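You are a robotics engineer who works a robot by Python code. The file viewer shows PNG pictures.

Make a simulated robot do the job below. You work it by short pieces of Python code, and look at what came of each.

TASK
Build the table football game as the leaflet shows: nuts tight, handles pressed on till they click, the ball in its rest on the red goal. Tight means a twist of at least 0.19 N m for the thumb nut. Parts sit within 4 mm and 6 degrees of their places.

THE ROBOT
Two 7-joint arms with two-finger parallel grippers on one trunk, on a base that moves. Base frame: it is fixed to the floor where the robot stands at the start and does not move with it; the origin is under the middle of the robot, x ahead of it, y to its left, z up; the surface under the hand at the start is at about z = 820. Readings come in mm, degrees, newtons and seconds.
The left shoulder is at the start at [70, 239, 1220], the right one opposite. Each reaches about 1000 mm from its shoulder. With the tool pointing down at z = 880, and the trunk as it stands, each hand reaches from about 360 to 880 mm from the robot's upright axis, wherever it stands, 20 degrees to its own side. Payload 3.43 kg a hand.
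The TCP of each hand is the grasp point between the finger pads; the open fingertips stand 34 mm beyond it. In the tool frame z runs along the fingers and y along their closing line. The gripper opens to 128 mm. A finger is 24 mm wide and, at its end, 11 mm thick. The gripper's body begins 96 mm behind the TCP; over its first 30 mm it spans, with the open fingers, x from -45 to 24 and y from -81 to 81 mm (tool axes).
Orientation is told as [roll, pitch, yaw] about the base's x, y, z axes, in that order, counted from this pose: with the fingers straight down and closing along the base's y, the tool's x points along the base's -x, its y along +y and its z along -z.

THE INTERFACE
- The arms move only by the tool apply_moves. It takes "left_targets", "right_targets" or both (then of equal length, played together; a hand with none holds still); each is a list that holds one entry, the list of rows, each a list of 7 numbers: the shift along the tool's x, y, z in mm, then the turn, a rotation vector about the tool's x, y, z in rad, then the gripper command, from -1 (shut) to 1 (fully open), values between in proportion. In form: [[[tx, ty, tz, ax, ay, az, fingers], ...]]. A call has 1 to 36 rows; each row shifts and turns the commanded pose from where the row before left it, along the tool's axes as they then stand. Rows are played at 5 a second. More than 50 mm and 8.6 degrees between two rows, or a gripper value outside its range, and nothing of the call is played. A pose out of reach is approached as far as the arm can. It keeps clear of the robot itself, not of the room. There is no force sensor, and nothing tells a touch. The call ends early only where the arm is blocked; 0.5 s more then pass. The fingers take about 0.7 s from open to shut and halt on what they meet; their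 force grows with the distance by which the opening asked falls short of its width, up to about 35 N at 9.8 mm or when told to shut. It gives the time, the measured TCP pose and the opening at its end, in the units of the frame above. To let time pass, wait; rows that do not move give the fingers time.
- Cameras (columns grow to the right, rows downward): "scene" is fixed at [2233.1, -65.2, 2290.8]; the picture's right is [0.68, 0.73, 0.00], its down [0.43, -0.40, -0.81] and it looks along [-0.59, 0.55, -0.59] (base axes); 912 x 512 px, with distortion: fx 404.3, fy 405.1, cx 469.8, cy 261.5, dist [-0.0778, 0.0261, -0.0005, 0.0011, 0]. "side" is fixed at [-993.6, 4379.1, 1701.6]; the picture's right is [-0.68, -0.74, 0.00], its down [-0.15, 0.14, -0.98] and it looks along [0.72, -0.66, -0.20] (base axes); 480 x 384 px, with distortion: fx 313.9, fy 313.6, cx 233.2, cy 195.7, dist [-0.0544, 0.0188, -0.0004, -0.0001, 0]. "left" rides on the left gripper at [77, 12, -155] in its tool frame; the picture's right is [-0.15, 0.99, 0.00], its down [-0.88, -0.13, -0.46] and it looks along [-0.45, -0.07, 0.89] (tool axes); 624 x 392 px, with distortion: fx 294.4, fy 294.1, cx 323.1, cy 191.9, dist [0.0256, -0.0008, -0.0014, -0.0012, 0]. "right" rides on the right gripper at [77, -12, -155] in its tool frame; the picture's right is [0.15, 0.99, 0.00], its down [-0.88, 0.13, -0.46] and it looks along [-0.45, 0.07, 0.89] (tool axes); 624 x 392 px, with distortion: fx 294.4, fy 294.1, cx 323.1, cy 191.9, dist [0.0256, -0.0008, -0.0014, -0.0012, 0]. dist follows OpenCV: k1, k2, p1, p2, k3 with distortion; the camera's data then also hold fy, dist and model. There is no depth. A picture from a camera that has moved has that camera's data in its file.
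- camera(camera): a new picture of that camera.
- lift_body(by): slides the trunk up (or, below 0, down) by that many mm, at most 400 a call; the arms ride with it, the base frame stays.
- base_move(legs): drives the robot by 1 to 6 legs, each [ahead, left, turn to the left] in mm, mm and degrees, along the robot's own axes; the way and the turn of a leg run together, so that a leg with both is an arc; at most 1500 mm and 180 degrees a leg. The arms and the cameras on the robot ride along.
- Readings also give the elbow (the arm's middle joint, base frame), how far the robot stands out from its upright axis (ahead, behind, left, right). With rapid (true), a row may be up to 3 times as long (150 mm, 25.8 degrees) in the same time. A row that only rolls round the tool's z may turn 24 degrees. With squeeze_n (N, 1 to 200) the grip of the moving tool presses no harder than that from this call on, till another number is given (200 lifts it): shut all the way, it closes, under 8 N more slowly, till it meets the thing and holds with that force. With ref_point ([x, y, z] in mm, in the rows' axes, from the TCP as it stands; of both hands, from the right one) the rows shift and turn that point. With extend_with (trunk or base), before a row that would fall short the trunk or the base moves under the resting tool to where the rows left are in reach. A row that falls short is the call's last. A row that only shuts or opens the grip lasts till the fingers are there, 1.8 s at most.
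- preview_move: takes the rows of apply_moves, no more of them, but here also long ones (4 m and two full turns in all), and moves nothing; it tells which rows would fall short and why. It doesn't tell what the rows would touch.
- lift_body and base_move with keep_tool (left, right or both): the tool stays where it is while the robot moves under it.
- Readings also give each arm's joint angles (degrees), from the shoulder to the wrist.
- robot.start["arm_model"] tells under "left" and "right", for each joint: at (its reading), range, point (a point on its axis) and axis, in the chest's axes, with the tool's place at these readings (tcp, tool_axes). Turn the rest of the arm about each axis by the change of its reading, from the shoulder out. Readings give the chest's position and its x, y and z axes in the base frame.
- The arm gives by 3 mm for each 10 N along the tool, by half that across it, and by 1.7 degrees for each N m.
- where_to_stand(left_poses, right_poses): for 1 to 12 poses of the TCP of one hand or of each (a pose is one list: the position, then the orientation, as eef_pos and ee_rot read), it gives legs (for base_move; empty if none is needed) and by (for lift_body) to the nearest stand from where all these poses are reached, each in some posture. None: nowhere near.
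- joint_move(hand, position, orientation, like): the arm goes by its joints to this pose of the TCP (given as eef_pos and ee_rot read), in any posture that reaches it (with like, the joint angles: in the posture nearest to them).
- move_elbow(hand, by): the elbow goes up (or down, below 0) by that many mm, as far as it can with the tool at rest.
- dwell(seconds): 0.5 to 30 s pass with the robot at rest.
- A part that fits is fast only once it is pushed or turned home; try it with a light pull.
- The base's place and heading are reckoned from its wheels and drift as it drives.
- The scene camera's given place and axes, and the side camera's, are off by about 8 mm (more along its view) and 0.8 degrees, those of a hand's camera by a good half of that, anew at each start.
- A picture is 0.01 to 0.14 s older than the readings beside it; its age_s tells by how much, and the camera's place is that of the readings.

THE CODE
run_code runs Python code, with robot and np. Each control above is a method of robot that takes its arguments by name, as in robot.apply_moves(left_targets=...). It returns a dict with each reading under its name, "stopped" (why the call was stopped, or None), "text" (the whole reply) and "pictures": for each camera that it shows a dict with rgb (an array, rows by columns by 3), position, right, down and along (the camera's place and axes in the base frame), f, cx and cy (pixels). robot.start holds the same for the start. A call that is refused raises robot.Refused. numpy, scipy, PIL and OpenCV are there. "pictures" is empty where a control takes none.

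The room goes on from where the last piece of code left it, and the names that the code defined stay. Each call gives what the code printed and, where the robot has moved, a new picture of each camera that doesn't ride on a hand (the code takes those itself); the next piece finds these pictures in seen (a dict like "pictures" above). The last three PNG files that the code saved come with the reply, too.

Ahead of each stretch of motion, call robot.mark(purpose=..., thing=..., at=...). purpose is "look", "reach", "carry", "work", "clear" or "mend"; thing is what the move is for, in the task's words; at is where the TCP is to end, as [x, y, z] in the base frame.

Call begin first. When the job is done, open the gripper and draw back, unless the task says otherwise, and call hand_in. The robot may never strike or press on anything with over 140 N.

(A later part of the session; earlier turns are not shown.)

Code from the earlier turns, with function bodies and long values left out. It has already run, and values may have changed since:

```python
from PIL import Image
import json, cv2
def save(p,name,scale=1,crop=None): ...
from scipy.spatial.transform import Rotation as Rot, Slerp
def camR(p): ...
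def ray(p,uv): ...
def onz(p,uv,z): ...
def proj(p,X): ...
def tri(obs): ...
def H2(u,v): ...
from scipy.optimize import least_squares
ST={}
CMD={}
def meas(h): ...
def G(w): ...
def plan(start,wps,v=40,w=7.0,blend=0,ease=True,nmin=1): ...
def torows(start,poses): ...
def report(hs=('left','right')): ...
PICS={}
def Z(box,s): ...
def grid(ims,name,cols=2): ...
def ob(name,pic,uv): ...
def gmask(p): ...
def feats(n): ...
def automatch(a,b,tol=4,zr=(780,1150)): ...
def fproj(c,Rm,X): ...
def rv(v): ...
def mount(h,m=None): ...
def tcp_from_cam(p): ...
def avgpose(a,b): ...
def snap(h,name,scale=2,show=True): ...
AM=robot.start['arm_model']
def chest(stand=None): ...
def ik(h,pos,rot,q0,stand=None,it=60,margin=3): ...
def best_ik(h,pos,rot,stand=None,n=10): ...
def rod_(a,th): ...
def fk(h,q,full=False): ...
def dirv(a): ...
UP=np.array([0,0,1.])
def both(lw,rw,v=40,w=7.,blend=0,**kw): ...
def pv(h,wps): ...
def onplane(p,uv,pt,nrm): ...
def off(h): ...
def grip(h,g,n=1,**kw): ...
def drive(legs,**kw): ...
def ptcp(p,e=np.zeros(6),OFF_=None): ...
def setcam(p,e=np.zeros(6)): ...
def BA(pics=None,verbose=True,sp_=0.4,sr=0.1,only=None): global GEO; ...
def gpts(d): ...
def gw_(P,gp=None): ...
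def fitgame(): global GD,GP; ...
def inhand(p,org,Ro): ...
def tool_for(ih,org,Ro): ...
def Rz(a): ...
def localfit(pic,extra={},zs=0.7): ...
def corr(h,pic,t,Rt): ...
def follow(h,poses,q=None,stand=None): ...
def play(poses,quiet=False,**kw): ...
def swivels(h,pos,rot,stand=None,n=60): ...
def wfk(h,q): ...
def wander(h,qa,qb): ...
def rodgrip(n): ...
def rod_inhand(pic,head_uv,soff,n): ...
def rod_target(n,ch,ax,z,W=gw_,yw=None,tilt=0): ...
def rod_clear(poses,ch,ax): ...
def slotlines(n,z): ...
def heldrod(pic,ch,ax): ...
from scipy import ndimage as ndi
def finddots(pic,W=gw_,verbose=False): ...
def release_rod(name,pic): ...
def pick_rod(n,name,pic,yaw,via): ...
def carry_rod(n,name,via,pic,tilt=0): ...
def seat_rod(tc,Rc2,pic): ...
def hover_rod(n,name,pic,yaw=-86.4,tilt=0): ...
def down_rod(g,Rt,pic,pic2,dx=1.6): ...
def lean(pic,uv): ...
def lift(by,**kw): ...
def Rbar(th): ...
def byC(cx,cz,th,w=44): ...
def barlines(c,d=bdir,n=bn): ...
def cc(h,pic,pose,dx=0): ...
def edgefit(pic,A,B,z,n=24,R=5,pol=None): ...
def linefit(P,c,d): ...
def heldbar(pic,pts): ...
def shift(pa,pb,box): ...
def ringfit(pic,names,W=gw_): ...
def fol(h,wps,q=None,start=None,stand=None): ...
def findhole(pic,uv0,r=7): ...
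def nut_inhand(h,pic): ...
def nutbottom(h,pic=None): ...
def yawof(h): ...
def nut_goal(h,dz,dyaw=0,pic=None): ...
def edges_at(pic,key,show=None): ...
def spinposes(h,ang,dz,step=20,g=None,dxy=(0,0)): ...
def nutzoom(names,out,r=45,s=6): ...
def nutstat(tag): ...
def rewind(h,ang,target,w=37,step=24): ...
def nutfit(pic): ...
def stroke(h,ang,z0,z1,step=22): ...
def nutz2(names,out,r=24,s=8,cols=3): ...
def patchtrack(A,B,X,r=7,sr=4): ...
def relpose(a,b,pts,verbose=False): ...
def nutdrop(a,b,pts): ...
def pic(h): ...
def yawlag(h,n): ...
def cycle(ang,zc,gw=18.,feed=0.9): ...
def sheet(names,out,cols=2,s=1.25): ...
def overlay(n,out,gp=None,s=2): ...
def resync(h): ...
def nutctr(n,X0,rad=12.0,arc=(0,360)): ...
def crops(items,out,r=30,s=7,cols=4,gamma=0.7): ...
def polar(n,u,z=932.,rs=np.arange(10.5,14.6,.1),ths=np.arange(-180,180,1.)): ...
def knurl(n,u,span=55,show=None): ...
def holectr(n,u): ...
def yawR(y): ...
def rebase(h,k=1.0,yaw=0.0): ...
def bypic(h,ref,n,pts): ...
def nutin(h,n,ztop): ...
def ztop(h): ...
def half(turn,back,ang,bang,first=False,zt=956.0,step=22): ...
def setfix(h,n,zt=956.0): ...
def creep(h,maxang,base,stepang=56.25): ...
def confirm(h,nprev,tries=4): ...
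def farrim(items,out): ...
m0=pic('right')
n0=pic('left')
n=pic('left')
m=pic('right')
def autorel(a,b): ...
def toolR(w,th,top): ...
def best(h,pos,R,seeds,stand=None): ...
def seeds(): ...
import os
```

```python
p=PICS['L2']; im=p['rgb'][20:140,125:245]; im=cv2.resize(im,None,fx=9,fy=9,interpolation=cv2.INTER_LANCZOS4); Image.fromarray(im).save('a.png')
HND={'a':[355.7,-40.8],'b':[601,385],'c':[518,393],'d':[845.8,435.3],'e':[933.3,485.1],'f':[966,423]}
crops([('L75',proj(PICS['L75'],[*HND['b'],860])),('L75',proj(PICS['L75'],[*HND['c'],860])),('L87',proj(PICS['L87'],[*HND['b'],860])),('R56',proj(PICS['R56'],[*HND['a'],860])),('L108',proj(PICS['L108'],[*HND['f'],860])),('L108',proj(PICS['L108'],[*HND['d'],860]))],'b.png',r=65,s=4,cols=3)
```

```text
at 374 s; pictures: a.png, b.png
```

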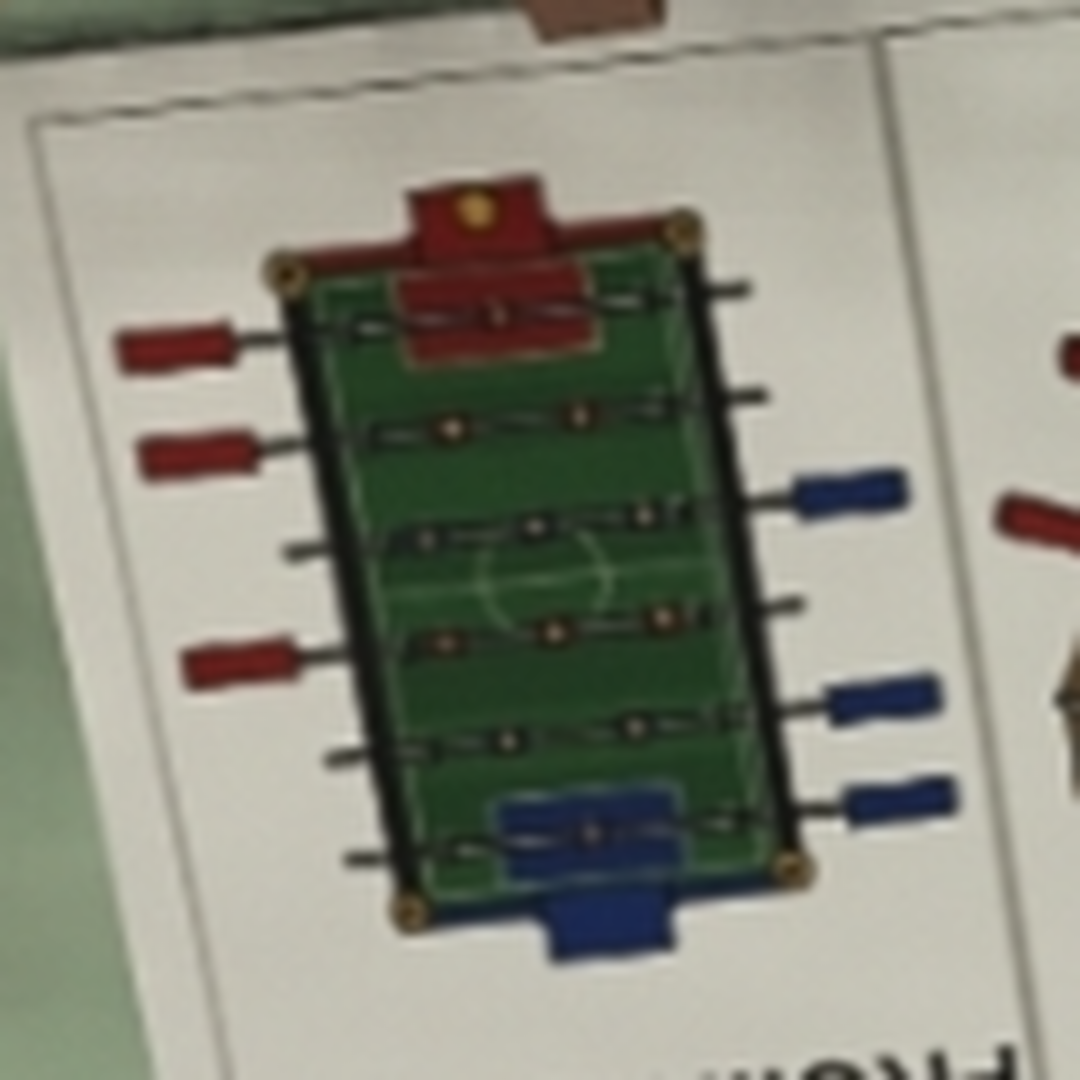

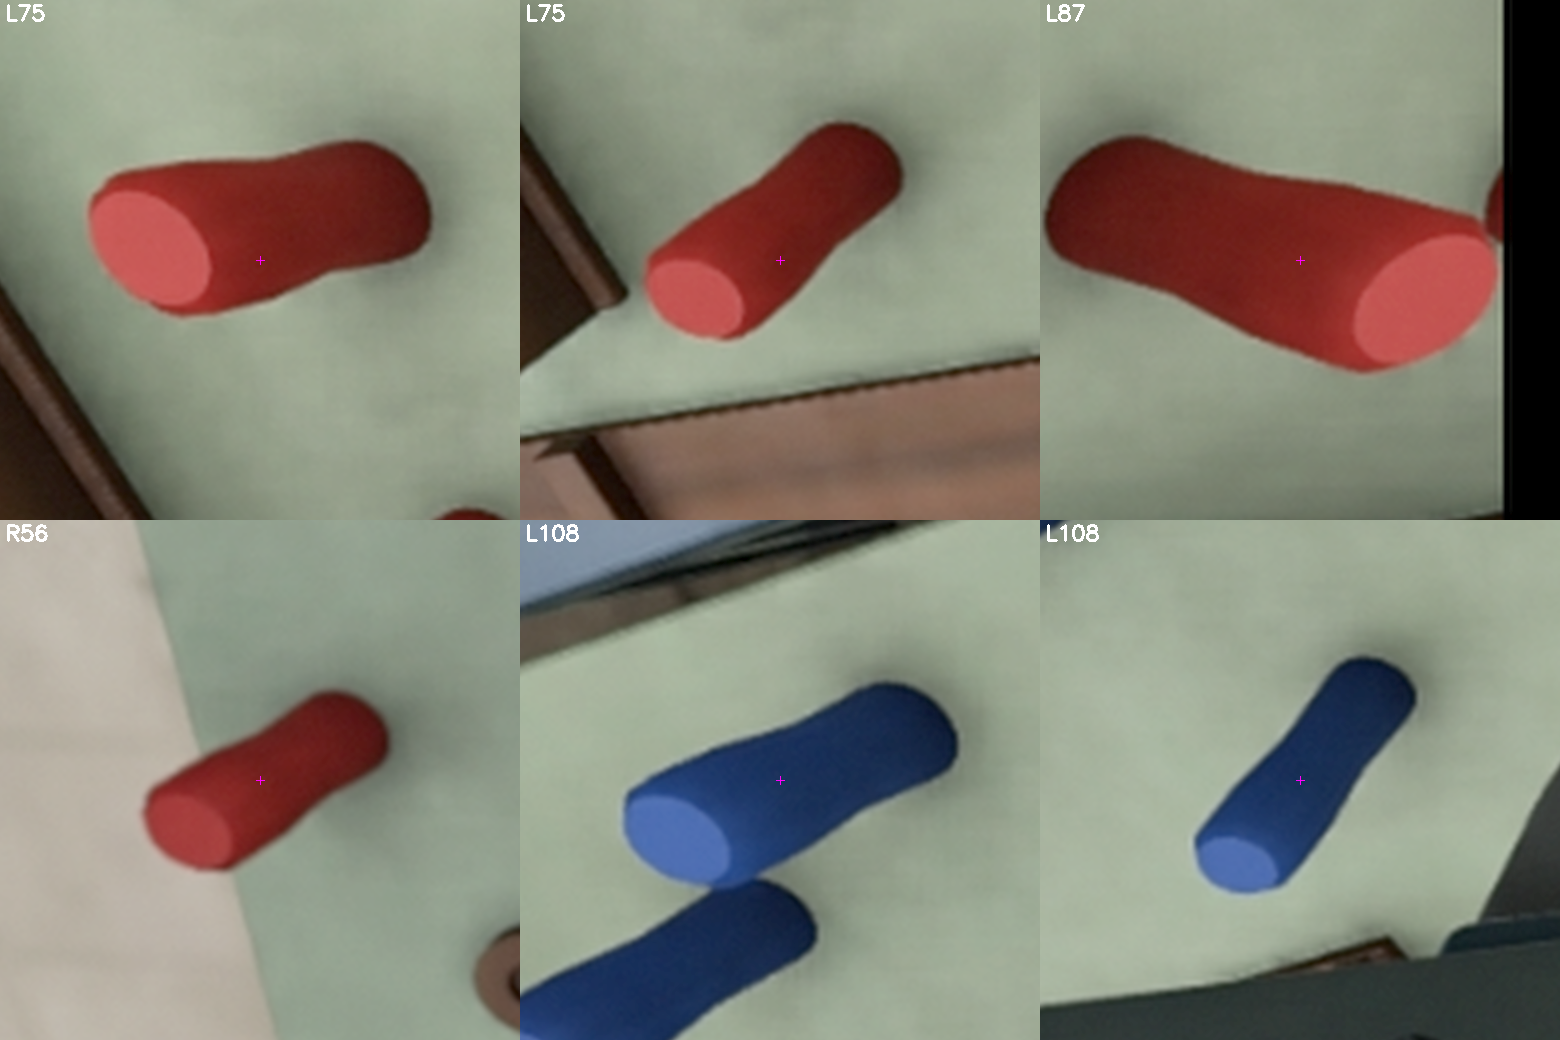

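```python
def topface(n,X0,col):
    p=PICS[n]; u0=proj(p,X0)
    if not(14<u0[0]<610 and 14<u0[1]<378) or (np.array(X0)-p['position'])@p['along']<40: return None
    im=ndi.gaussian_filter(p['rgb'].astype(float),(0.5,0.5,0)); ch=im[...,0] if col=='r' else im[...,2]
    sat=(im[...,0]-im[...,1]>35) if col=='r' else (im[...,2]-im[...,0]>40)
    th=np.radians(np.arange(0,360,6.)); C=np.c_[np.cos(th),np.sin(th),0*th]; X0=np.array(X0,float)
    v=ch*sat; f=lambda g:ndi.map_coordinates(v,[g[:,1],g[:,0]],order=1,mode='nearest')
    a=proj(p,X0+C*7.6); b=proj(p,X0+C*10.0)
    sc=lambda d:np.clip(f(a+d)-f(b+d),-30,30).mean()
    d=np.array(max([(i,j) for i in np.arange(-12,12.1,1) for j in np.arange(-12,12.1,1)],key=sc))
    ds=np.array([d+(i,j) for i in np.arange(-2,2.01,.2) for j in np.arange(-2,2.01,.2)]); s=np.array([sc(x) for x in ds]); w=np.clip(s-s.max()*.93,0,None)
    if s.max()<22: return None
    return u0+(ds*w[:,None]).sum(0)/w.sum()
names=[n for n in PICS if n[0] in 'LR' and n[1:].isdigit() and ((n[0]=='L' and int(n[1:])>=58) or (n[0]=='R' and int(n[1:])>=56))]
for k,xy in HND.items():
    O=[(n,topface(n,[*xy,889],'r' if k in 'abc' else 'b')) for n in names]; O=[(n,u) for n,u in O if u is not None]
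    if len(O)>1:
        X,res=tri([(PICS[n],u) for n,u in O]); O=[o for o,r_ in zip(O,res) if r_<3]; X,res=tri([(PICS[n],u) for n,u in O])
        print(k,X,len(O),np.round(np.mean(res),2),'at z=889.5:',np.mean([onz(PICS[n],u,889.5) for n,u in O],0),[n for n,_ in O])
```

```text
a [357.5 -40.6 892. ] 16 0.58 at z=889.5: [355.7 -41.2 889.5] ['R56', 'R57', 'R58', 'R59', 'R60', 'R61', 'R62', 'R63', 'R64', 'R65', 'R68', 'R69', 'R70', 'R71', 'R72', 'R73']
b [607.3 382.9 888.6] 11 0.9 at z=889.5: [607.2 382.3 889.5] ['L60', 'L73', 'L74', 'L75', 'L76', 'L77', 'L78', 'L79', 'L80', 'L81', 'L82']
c [524.9 390.9 891.3] 13 0.61 at z=889.5: [524.9 392.5 889.5] ['L58', 'L62', 'L63', 'L65', 'L67', 'L69', 'L71', 'L73', 'L74', 'L75', 'L76', 'L77', 'L78']
d [845.2 435.7 890.5] 7 0.41 at z=889.5: [844.8 436.7 889.5] ['L100', 'L101', 'L104', 'L105', 'L106', 'L107', 'L108']
e [929.9 486.7 890.4] 9 0.49 at z=889.5: [929.9 487.9 889.5] ['L93', 'L95', 'L97', 'L99', 'L100', 'L101', 'L106', 'L107', 'L108']
f [964.1 424.1 889.4] 13 0.7 at z=889.5: [964.2 423.9 889.5] ['L87', 'L90', 'L93', 'L95', 'L97', 'L99', 'L100', 'L101', 'L104', 'L105', 'L106', 'L107', 'L108']
at 374 s; pictures: none, as the robot has not moved
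```

```python
HND={'a':[356.3,-41.],'b':[607.3,382.6],'c':[524.9,391.8],'d':[845.,436.2],'e':[929.9,487.3],'f':[964.1,424.]}
for h in('left','right'): rebase(h,0.8,0.7*np.degrees(Rot.from_matrix(meas(h)[1]@CMD[h][1].T).as_rotvec()[2]))
TH=40.
def grasp(k,w): return np.array([*HND[k],868.]),toolR(w,TH,False)
def slerpR(A,B,s): return Slerp([0,1],Rot.from_matrix([A,B]))(s).as_matrix()
gl,Rl=grasp('d',155); gr,Rr=grasp('a',-60)
pL,RL,_=CMD['left']; pR,RR,_=CMD['right']
lw=[(pL+[0,0,35],Rz(8)@RL,G(44)),([870,350,1015],toolR(85,12,False),None),(gl-95*Rl[:,2],Rl,None),(gl,Rl,None,18)]
rw=[(pR+[0,0,35],Rz(4)@RR,G(44)),([455,-65,1000],slerpR(RR,Rr,.55),None),(gr-95*Rr[:,2],Rr,None),(gr,Rr,None,18)]
fol('left',lw); fol('right',rw)
def pv2(ps):
    n=max(len(v) for v in ps.values()); a={h+'_targets':[torows(CMD[h],(v+[v[-1]]*(n-len(v)))[:36])] for h,v in ps.items()}
    t=robot.preview_move(**a)['text']; print(n,t); return t.strip()=='every row is in reach'
pl_=plan(CMD['left'],lw,32,12,25); pr_=plan(CMD['right'],rw,32,12,25,nmin=len(pl_)); pv2({'left':pl_,'right':pr_})
```

```text
[918. 230. 991.] [   0.    0. -180.] J [  85.    7. -102.   47.   95.  -77. -140.] err 0.0 elbow [ 646.  416. 1301.]
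   [ 870.  350. 1015.] [  0. -12. -95.] J [  87.   31. -101.   71.  102.  -70.  -57.] err 0.0 elbow [ 603.  587. 1320.]
   [790. 462. 941.] [  0. -40. -25.] J [ 66.  60. -95. 108.  40. -37.  46.] err 0.1 elbow [ 437.  754. 1249.]
   [845. 436. 868.] [  0. -40. -25.] J [ 62.  49. -96.  92.  39. -30.  45.] err 0.0 elbow [ 485.  702. 1205.]
   [536.  -6. 991.] [ 0.  0. 67.] J [ 69.  42. -90. 138.  69. -92.  29.] err 0.0 elbow [ 537. -344. 1226.]
   [ 455.  -65. 1000.] [  6. -22.  92.] J [ 62.  69. -88. 143.  79. -65. -22.] err 13.4 elbow [ 380. -471. 1262.]
   [387. -94. 941.] [  0. -40. 120.] J [ 51.  77. -95. 135.  94. -50. -77.] err 4.7 elbow [ 315. -493. 1267.]
   [356. -41. 868.] [ -0. -40. 120.] J [ 43.  67. -99. 132.  77. -43. -65.] err 0.0 elbow [ 350. -463. 1200.]
22 right hand would fall short: row 6, 7, 8, 9 (row 6: joint 4 at its end (1 is at the shoulder); short by 12.0 mm and 3.0 degrees; another posture of the arm reaches the last pose; with extend_with the robot looks for a place from which the rows are in reach)
at 374 s; pictures: scene, side
```

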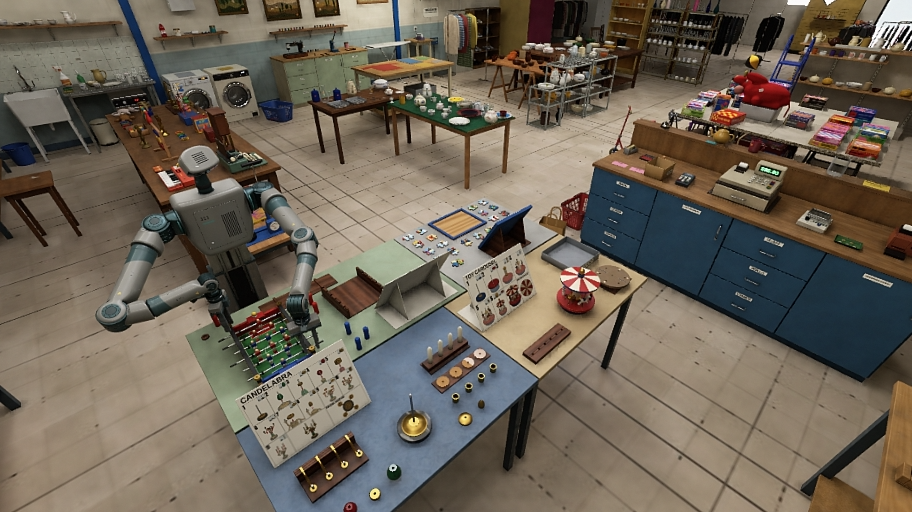

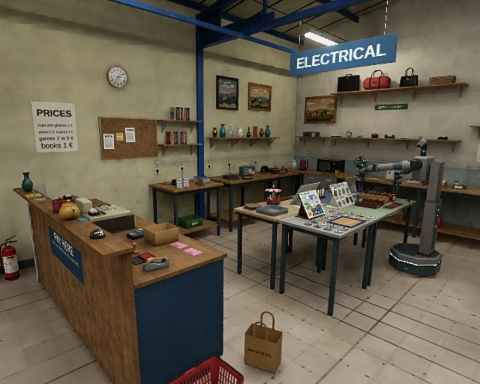

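```python
gr,Rr=grasp('a',-52)
rw=[(pR+[0,0,26],slerpR(RR,Rr,.06),G(44)),([500,-60,975],slerpR(RR,Rr,.6),None),(gr-85*Rr[:,2],Rr,None),(gr,Rr,None,18)]
fol('right',rw)
pr_=plan(CMD['right'],rw,32,12,20,nmin=len(pl_))
if pv2({'left':pl_,'right':pr_}):
    robot.mark(purpose='reach',thing='handles (one blue, one red)',at=gl.tolist())
    play({'left':pl_,'right':pr_},rapid=True)
    n=pic('left'); m=pic('right'); save(PICS[n],'a.png',2); save(PICS[m],'b.png',2); print(n,m)
```

```text
[536.  -6. 982.] [ 1. -2. 66.] J [ 68.  44. -90. 137.  68. -89.  27.] err 0.0 elbow [ 527. -354. 1221.]
   [500. -60. 975.] [  6. -24.  99.] J [ 64.  65. -90. 135.  84. -64. -35.] err 0.0 elbow [ 410. -455. 1253.]
   [390. -84. 933.] [  0. -40. 128.] J [ 53.  73. -96. 133.  95. -55. -80.] err 0.0 elbow [ 345. -481. 1249.]
   [356. -41. 868.] [  0. -40. 128.] J [  46.   65. -100.  131.   81.  -48.  -72.] err 0.0 elbow [ 368. -455. 1194.]
22 every row is in reach
left pos [846.  437.5 869.3] rot [  0.3 -39.8 -25. ] w 44.4 | meas-cmd [1.  1.3 1.3] [0.3 0.1 0.2] J [ 63.  49. -97.  92.  39. -30.  46.]
right pos [357.  -38.8 866.9] rot [ -0.3 -40.2 128. ] w 43.8 | meas-cmd [ 0.7  2.2 -1.1] [ 0.3 -0.1 -0.2] J [  45.   65. -100.  131.   81.  -48.  -73.]
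t 379.5 stopped None chest [149.7, 160.4, 1348.2]
L109 R74
at 379 s; pictures: scene, side, a.png, b.png
```

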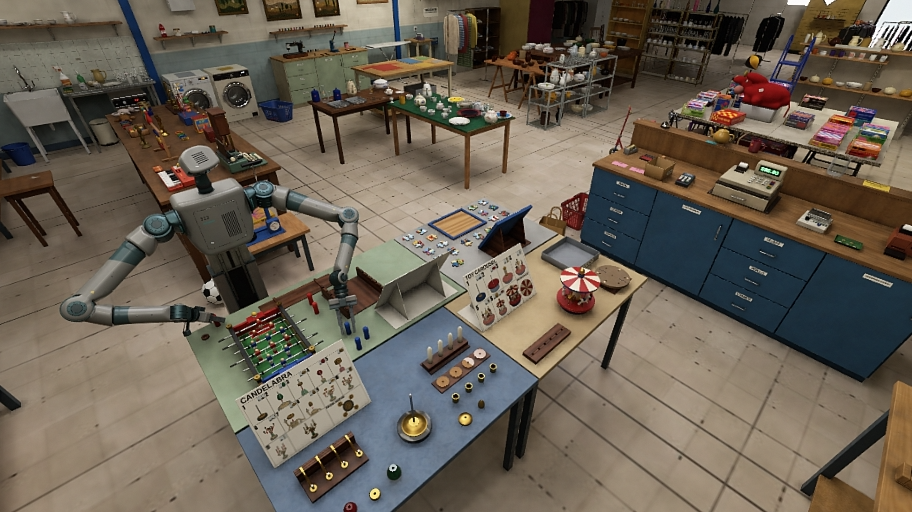

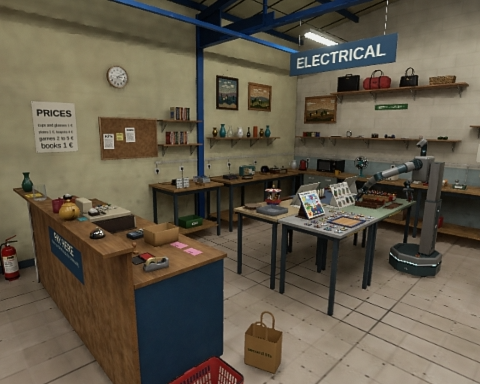

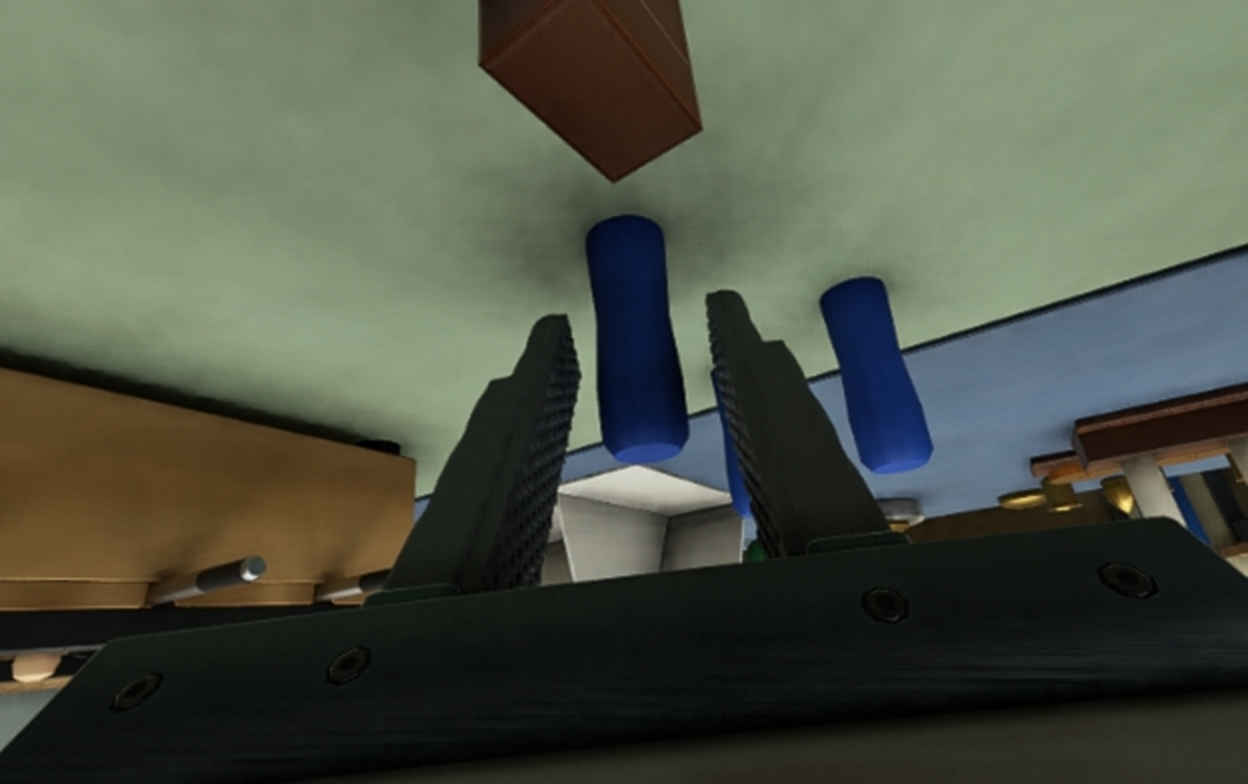

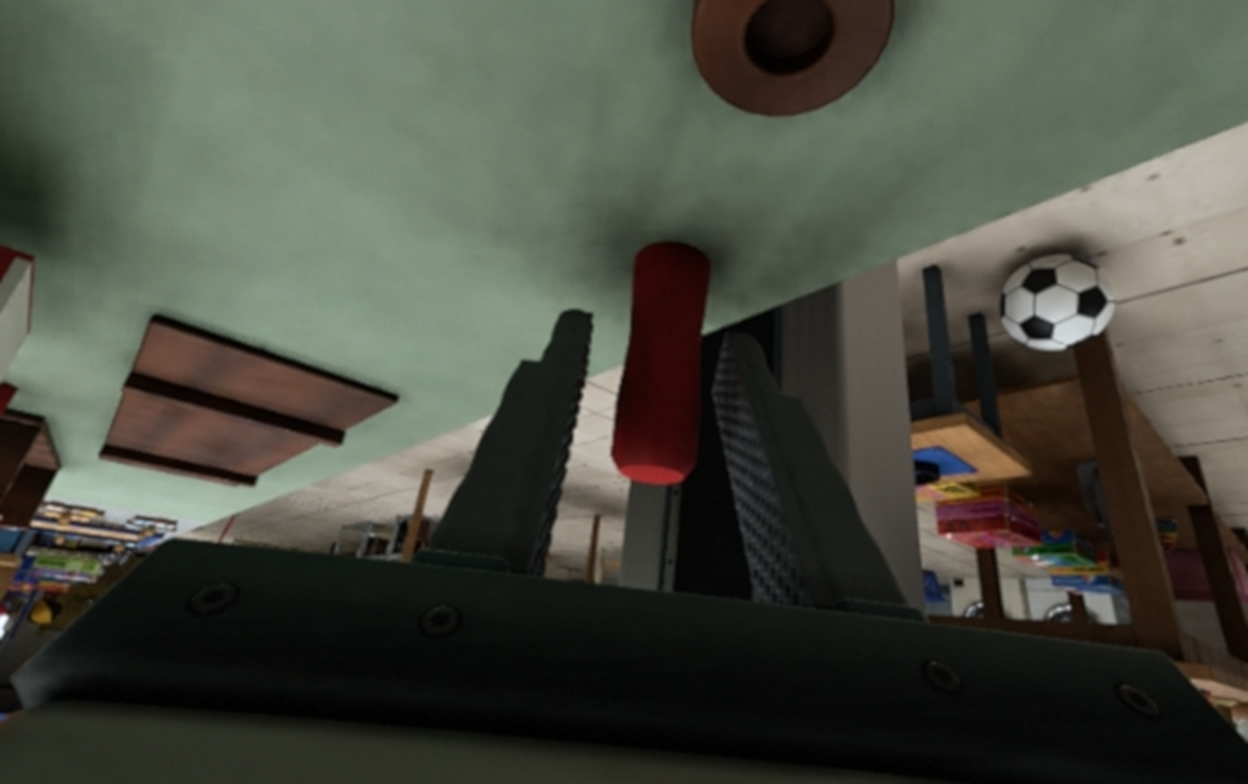

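```python
def hmask(n,col):
    im=ndi.gaussian_filter(PICS[n]['rgb'].astype(float),(0.5,0.5,0))
    return (im[...,0]-im[...,1]*1.1) if col=='r' else (im[...,2]-im[...,1]*1.05)
def contour(n,col,uv):
    from scipy import ndimage
    c=hmask(n,col); s=4; x0,y0=max(0,int(uv[0])-70),max(0,int(uv[1])-110); sub=cv2.resize(c[y0:y0+220,x0:x0+140],None,fx=s,fy=s,interpolation=cv2.INTER_CUBIC)
    k=(int((uv[1]-y0)*s),int((uv[0]-x0)*s)); thr=max(6,0.3*sub[k[0]-8:k[0]+8,k[1]-8:k[1]+8].mean())
    lab,_=ndi.label(ndi.binary_opening(sub>thr,iterations=3)); m=ndi.binary_fill_holes(lab==lab[k]).astype(np.uint8)
    cs,_=cv2.findContours(m,cv2.RETR_EXTERNAL,cv2.CHAIN_APPROX_NONE); C=max(cs,key=len)[::4,0].astype(float)
    return (C+.5)/s-.5+[x0,y0]
def raydist(p,C,m,a):
    d=ray(p,C); o=np.array(p['position']); nn=np.cross(d,a); L=np.linalg.norm(nn,axis=1); r=((o-m)@nn.T)/L
    s=np.einsum('ij,ij->i',np.cross(o-m,d),-nn)/L**2*-1
    return r,s
prof={}
for nme,k,col in(('L109','d','b'),('R74','a','r')):
    p=PICS[nme]; m=np.array([*HND[k],819.7]); C=contour(nme,col,proj(p,m+UP*35)); d=ray(p,C); o=np.array(p['position'])
    # closest approach of each ray to the upright axis
    kk=((m-o)[:2]@d[:,:2].T)/(d[:,:2]**2).sum(1); P=o+d*kk[:,None]; side=np.cross(UP,(m-o)/np.linalg.norm((m-o)[:2])); r=(P-m)@side; s=P[:,2]-m[2]
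    rows=[]
    for s0 in range(-6,76,3):
        q=abs(s-s0)<1.0
        if (q&(r>0)).any() and (q&(r<0)).any(): a_,b_=r[q&(r>0)].mean(),r[q&(r<0)].mean(); rows.append((s0,round((a_-b_)/2,1),round((a_+b_)/2,1)))
    print(nme,[tuple(map(float,x)) for x in rows],'s range',s.min().round(1),s.max().round(1)); t0,Rt0=p['T']; print('  side.ytool',side@Rt0[:,1],'axis in tool',Rt0.T@(m+UP*48-t0))
```

```text
L109 [(-6.0, 6.3, 1.5), (-3.0, 9.9, 1.4), (0.0, 11.4, 1.4), (3.0, 11.6, 1.5), (6.0, 11.6, 1.5), (9.0, 11.5, 1.4), (12.0, 11.3, 1.4), (15.0, 11.0, 1.4), (18.0, 10.8, 1.4), (21.0, 10.6, 1.3), (24.0, 10.4, 1.4), (27.0, 10.1, 1.4), (30.0, 10.0, 1.3), (33.0, 10.2, 1.3), (36.0, 10.3, 1.3), (39.0, 10.5, 1.3), (42.0, 10.6, 1.2), (45.0, 10.7, 1.2), (48.0, 10.8, 1.2), (51.0, 11.0, 1.2), (54.0, 11.0, 1.1), (57.0, 14.4, 4.6), (60.0, 14.6, 4.6), (63.0, 14.0, 4.0), (66.0, 16.9, 6.8), (69.0, 18.9, 4.8), (72.0, 22.3, 1.9), (75.0, 10.1, -2.8)] s range -7.9 94.1
  side.ytool 0.9963996965689182 axis in tool [ 1.8 -1.7 -0. ]
R74 [(-6.0, 3.8, -0.8), (-3.0, 9.9, -0.9), (0.0, 11.8, -0.6), (3.0, 12.0, -0.7), (6.0, 11.9, -0.7), (9.0, 11.7, -0.6), (12.0, 11.5, -0.6), (15.0, 11.2, -0.5), (18.0, 10.9, -0.5), (21.0, 10.6, -0.5), (24.0, 10.3, -0.5), (27.0, 10.4, -0.1), (30.0, 10.5, -0.1), (33.0, 10.6, -0.0), (36.0, 10.8, -0.0), (39.0, 11.0, -0.0), (42.0, 11.3, -0.1), (45.0, 11.4, -0.1), (48.0, 11.6, -0.0), (51.0, 11.7, -0.2), (54.0, 11.7, -0.2), (57.0, 11.9, -0.2), (60.0, 12.0, -0.2), (63.0, 12.1, -0.2), (66.0, 12.0, -0.2), (69.0, 10.9, -0.0), (72.0, 8.8, 0.1), (75.0, 1.3, -0.3)] s range -7.1 74.2
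  side.ytool 0.9951427787046727 axis in tool [ 0.5  1.2 -1.1]
at 379 s; pictures: none, as the robot has not moved
```

```python
play({h:[[CMD[h][0],CMD[h][1],-1.0]] for h in('left','right')})
n=pic('left'); m=pic('right')
crops([('L109',(320,170)),(n,(320,170)),('R74',(330,180)),(m,(330,180))],'a.png',r=75,s=4,cols=2,gamma=0.6)
```

```text
left pos [845.8 435.4 867.9] rot [  0.  -39.7 -25. ] w 23.0 | meas-cmd [ 0.8 -0.8 -0.1] [0.1 0.3 0. ] J [ 63.  49. -97.  92.  39. -31.  46.]
right pos [356.9 -38.5 867.1] rot [  0.1 -40.3 127.8] w 23.2 | meas-cmd [ 0.6  2.5 -0.9] [ 0.2  0.2 -0.1] J [ 45.  65. -99. 131.  81. -48. -73.]
t 380.5 stopped None chest [149.6, 160.5, 1348.2]
at 381 s; pictures: scene, side, a.png
```

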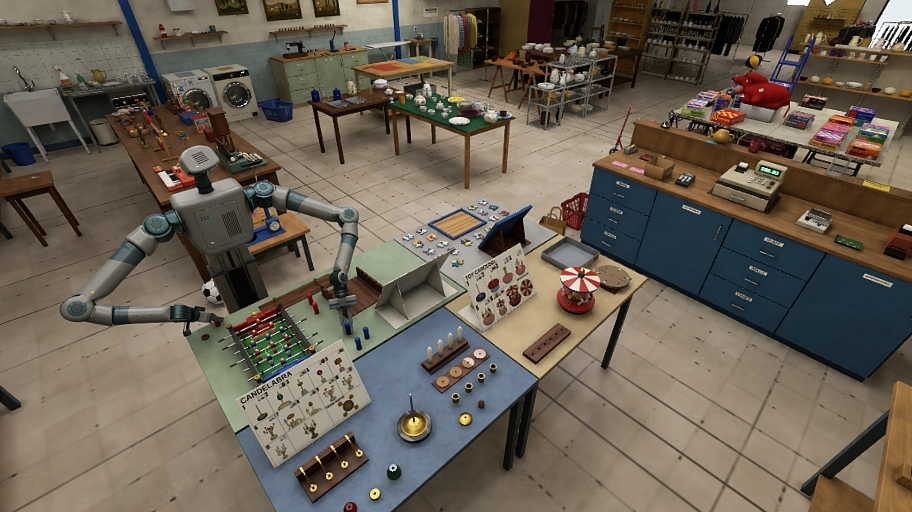

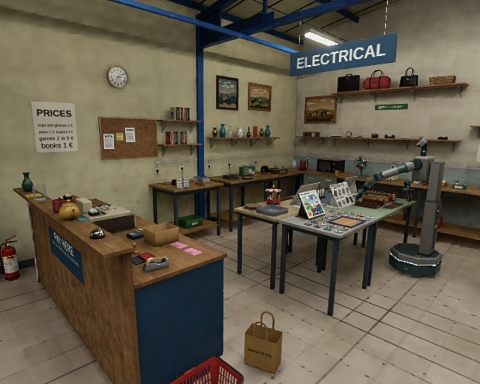

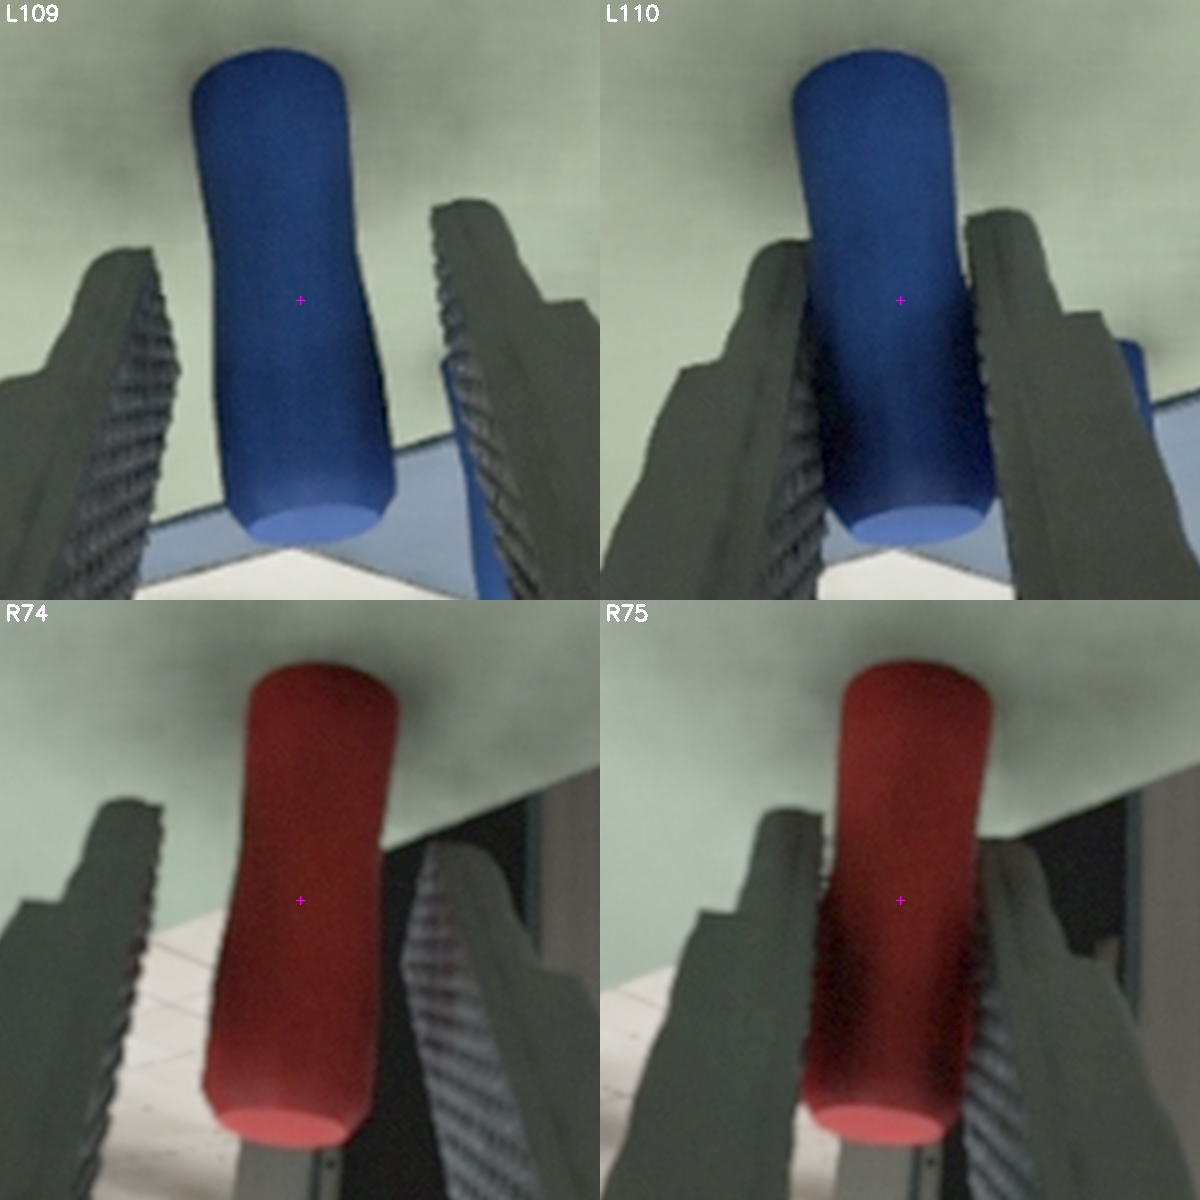

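```python
PS=np.array([0,1.5,4,8,27,45,62,66,70.]); PR=np.array([11.0,11.6,11.75,11.6,10.1,11.2,11.9,11.7,9.0]); SS=np.r_[0,0.7,np.arange(1.5,70.1,1.5),70]; RS=np.interp(SS,PS,PR)
def silres(p,C,m,a):
    d=ray(p,C); o=np.array(p['position']); k=((m-o)@a+SS[None,:])/(d@a)[:,None]; P=o+d[:,None,:]*k[...,None]-m; P=P-(P@a)[...,None]*a
    D=np.linalg.norm(P,axis=2)-RS; j=D.argmin(1); return D.min(1),SS[j]
HM={}
def handle_inhand(h,n,k):
    col='r' if k in 'abc' else 'b'; p=PICS[n]; t0,Rt0=p['T']; m0=np.array([*HND[k],819.7]); C=contour(n,col,proj(p,m0+UP*20))
    r,s=silres(p,C,m0,UP); C=C[(s<26)&(abs(r)<5)]
    f=lambda x:np.r_[silres(p,C,m0+[x[0],x[1],0],UP)[0]-x[2],x[2]*3]
    S=least_squares(f,np.zeros(3),loss='soft_l1',f_scale=.3); m=m0+[*S.x[:2],0]
    ut=topface(n,m+UP*70,col); top=onz(p,ut,889.7) if ut is not None else None
    print(n,'mouth',m.round(2).tolist(),'shift',S.x.round(2).tolist(),'rms',np.std(S.fun).round(2),'top',top)
    # depth: blend with the earlier triangulation, sideways: this picture
    w=(np.array(p['position'])-m)*[1,1,0]; w/=np.linalg.norm(w); m=m+w*0.4*((m0-m)@w)
    HM[h]=(Rt0.T@(m-t0),Rt0.T@(-UP),Rt0.T@w); print('  in tool',HM[h][0].round(2).tolist(),HM[h][1].round(3).tolist())
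handle_inhand('left','L109','d'); handle_inhand('left','L110','d'); handle_inhand('right','R74','a'); handle_inhand('right','R75','a')
```

```text
L109 mouth [846.89, 436.79, 819.7] shift [1.89, 0.59, 0.12] rms 0.15 top [849.5 433.9 889.7]
  in tool [31.85, -0.47, 37.44] [0.64, -0.003, 0.768]
L110 mouth [845.31, 436.06, 819.7] shift [0.31, -0.14, 0.21] rms 0.16 top [848.7 434.6 889.7]
  in tool [31.47, -0.16, 36.6] [0.638, -0.001, 0.77]
R74 mouth [355.57, -39.36, 819.7] shift [-0.73, 1.64, 0.34] rms 0.37 top [354.4 -37.5 889.7]
  in tool [30.66, 0.83, 36.2] [0.646, 0.002, 0.763]
R75 mouth [356.11, -38.47, 819.7] shift [-0.19, 2.53, 0.52] rms 0.38 top [355.  -36.6 889.7]
  in tool [30.88, -0.22, 36.28] [0.647, -0.001, 0.762]
at 381 s; pictures: none, as the robot has not moved
```

```python
GP=np.array([727.0,111.8,-0.85]); ZR=901.
RODX={'R1':-155,'R2':-93,'B3':-31,'R3':31,'B2':93,'B1':155}
def tipof(r,shift=0): s=1 if r[0]=='B' else -1; return gw_((RODX[r],s*189+shift,ZR))
def inward(r): return dirv(GP[2]+(-90 if r[0]=='B' else 90))
def insR(h,r):
    """tool orientation that lays the held handle along the rod"""
    R0=toolR(GP[2]+(90 if r[0]=='B' else -90),90-TH,True); a=R0@HM[h][1]; ax=np.cross(a,inward(r))
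    return Rot.from_rotvec(ax).as_matrix()@R0
def inspose(h,r,gap,tip=None):
    R=insR(h,r); tip=tipof(r) if tip is None else tip; return tip-inward(r)*gap-R@HM[h][0],R
def rolled(w,th,phi): return toolR(w,th,False)@Rot.from_rotvec([0,0,np.radians(phi)]).as_matrix()
print(dirv(90),tipof('R1'),tipof('B3'))
tl,Rl=inspose('left','B3',25); tr,Rr=inspose('right','R1',25)
pL=CMD['left'][0]; pR=CMD['right'][0]
lw=[(pL+[-3,0,40],None,None,20),([800,420,950],rolled(133,43,-60),None),([735,400,950],rolled(111,47,-120),None),(tl+[0,14,18],Rl,None),(tl,Rl,None,12)]
rw=[(pR+[4,-4,40],None,None,20),([430,-105,940],rolled(-65,43,60),None),([510,-155,940],rolled(-78,47,120),None),(tr+[0,-14,15],Rr,None),(tr,Rr,None,12)]
fol('left',lw); fol('right',rw)
pl_=plan(CMD['left'],lw,30,12,15); pr_=plan(CMD['right'],rw,30,12,15); N=max(len(pl_),len(pr_)); pl_=plan(CMD['left'],lw,30,12,15,nmin=N); pr_=plan(CMD['right'],rw,30,12,15,nmin=N)
if pv2({'left':pl_,'right':pr_}):
    robot.mark(purpose='carry',thing='handles (one blue, one red)',at=tl.tolist())
    play({'left':pl_,'right':pr_},rapid=True)
    n=pic('left'); m=pic('right'); save(PICS[n],'a.png',2); save(PICS[m],'b.png',2); print(n,m)
```

```text
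[0. 1. 0.] [569.2 -74.9 901. ] [698.8 301.2 901. ]
   [842. 436. 908.] [  0. -40. -25.] J [ 67.  51. -97.  96.  42. -33.  45.] err 0.3 elbow [ 483.  713. 1231.]
   [800. 420. 950.] [-39. -20.  20.] J [ 66.  58. -93. 100.  74. -27.  58.] err 0.0 elbow [ 450.  742. 1245.]
   [735. 400. 950.] [-43.  21.  42.] J [ 61.  61. -89. 101. 108. -31.  69.] err 0.0 elbow [ 426.  755. 1236.]
   [700. 388. 918.] [-0. 50. 89.] J [ 60.  56. -91.  91. 130. -46.  93.] err 0.0 elbow [ 447.  735. 1218.]
   [700. 374. 900.] [-0. 50. 89.] J [ 59.  54. -91.  90. 129. -44.  93.] err 0.1 elbow [ 454.  725. 1206.]
   [360. -45. 908.] [  0. -40. 128.] J [ 49.  67. -98. 135.  84. -52. -71.] err 0.0 elbow [ 360. -464. 1216.]
   [ 430. -105.  940.] [ 39. -20.  48.] J [ 53.  77. -94. 128. 105. -50. -24.] err 0.0 elbow [ 318. -491. 1269.]
   [ 510. -155.  940.] [43. 21. -9.] J [ 57.  78. -94. 114. 124. -49.  25.] err 0.0 elbow [ 315. -494. 1280.]
   [ 568. -162.  916.] [  0.  50. -91.] J [  59.   75. -100.  106.  135.  -40.   81.] err 0.3 elbow [ 336. -486. 1270.]
   [ 568. -148.  901.] [  0.  50. -91.] J [  58.   73. -101.  106.  134.  -37.   82.] err 0.1 elbow [ 346. -481. 1260.]
23 every row is in reach
left pos [701.1 373.9 900.1] rot [ 0.1 50.3 88.9] w 23.0 | meas-cmd [ 1.3 -0.6 -0. ] [ 0.1  0.1 -0.3] J [ 59.  54. -90.  91. 128. -44.  94.]
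right pos [ 567.7 -146.8  899.5] rot [  0.4  49.9 -90.9] w 23.2 | meas-cmd [-0.6  0.7 -1.4] [ 0.2 -0.3 -0.3] J [  58.   74. -100.  107.  134.  -37.   81.]
t 385.6 stopped None chest [150.7, 160.6, 1345.5]
L111 R76
at 386 s; pictures: scene, side, a.png, b.png
```

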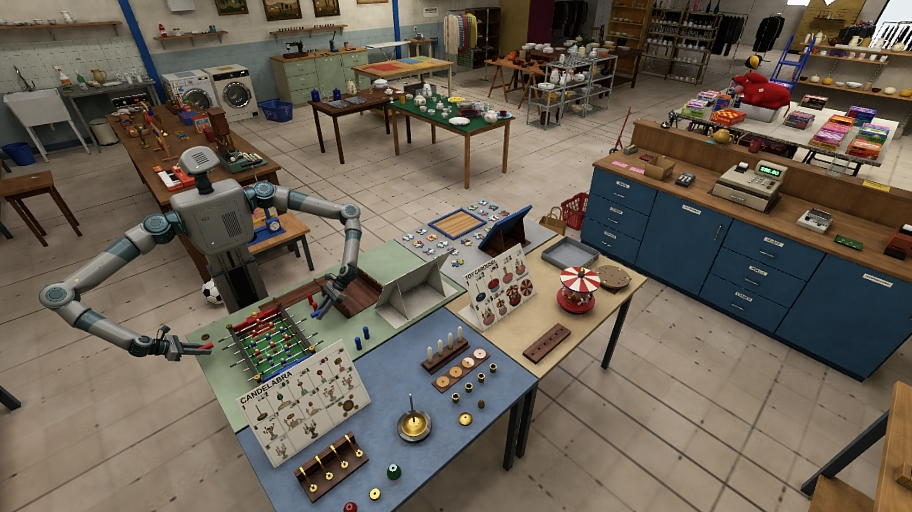

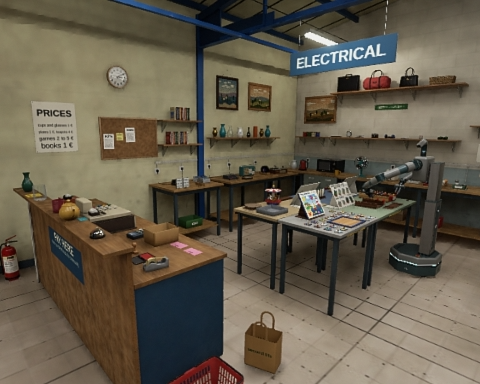

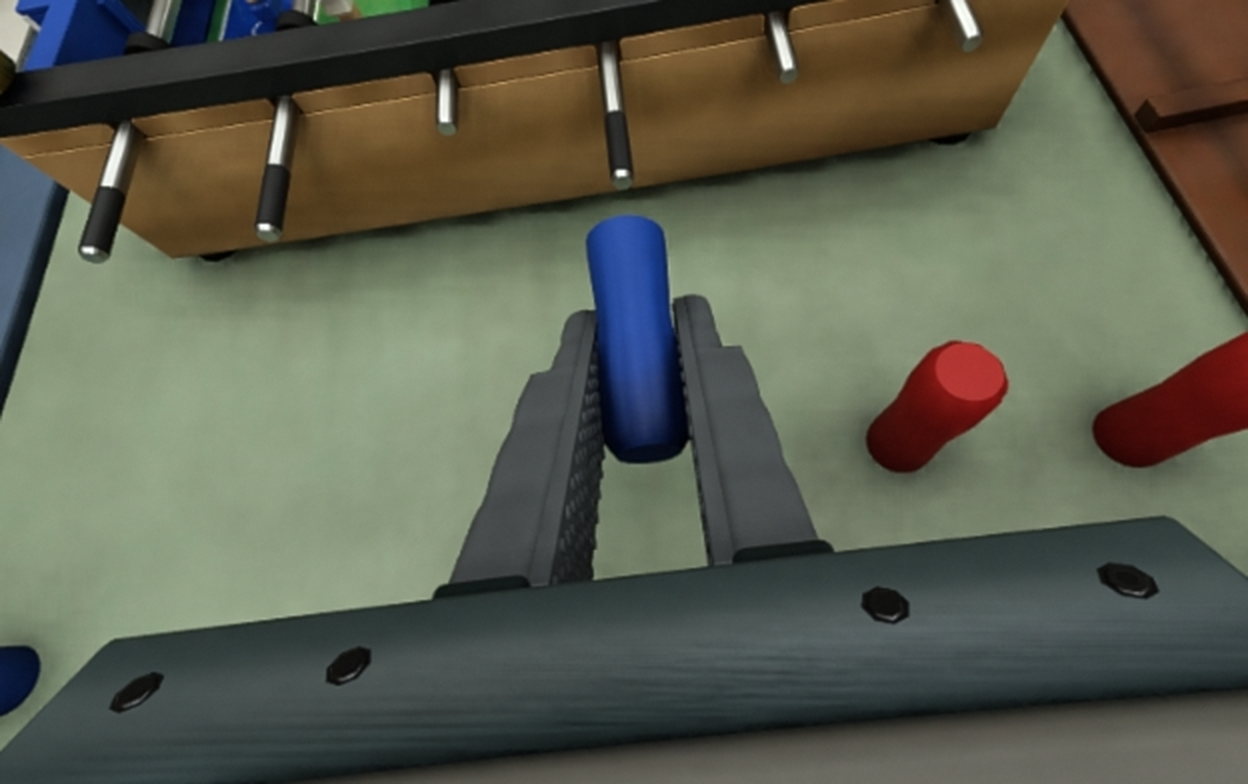

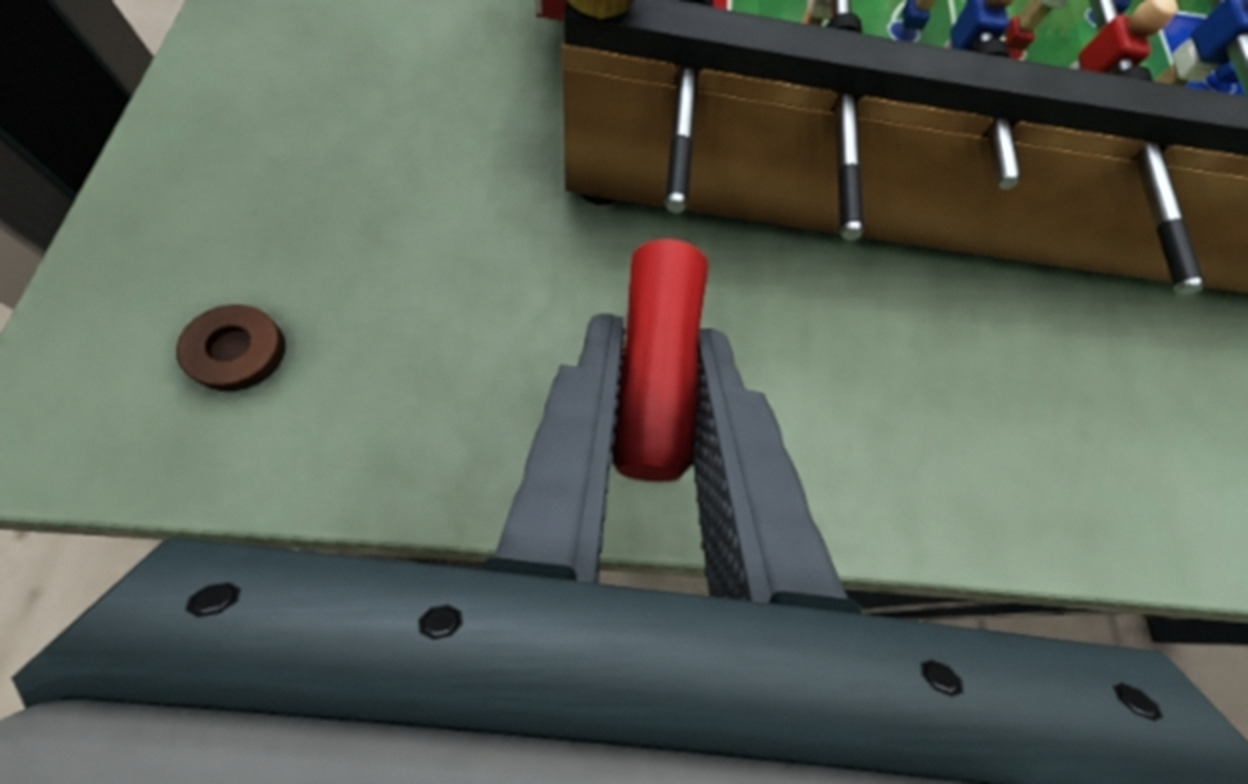

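```python
it=[('L111',np.array(H2(*uv),float)) for uv in[(94,254),(268,233),(447,130),(623,180),(789,75),(972,44)]]+[('R76',np.array(H2(*uv),float)) for uv in[(675,205),(851,231),(1008,184),(1187,288)]]+[('L109',np.array(H2(256,568),float))]
crops(it,'a.png',r=12,s=14,cols=4,gamma=0.8)
```

```text
at 386 s; pictures: a.png
```

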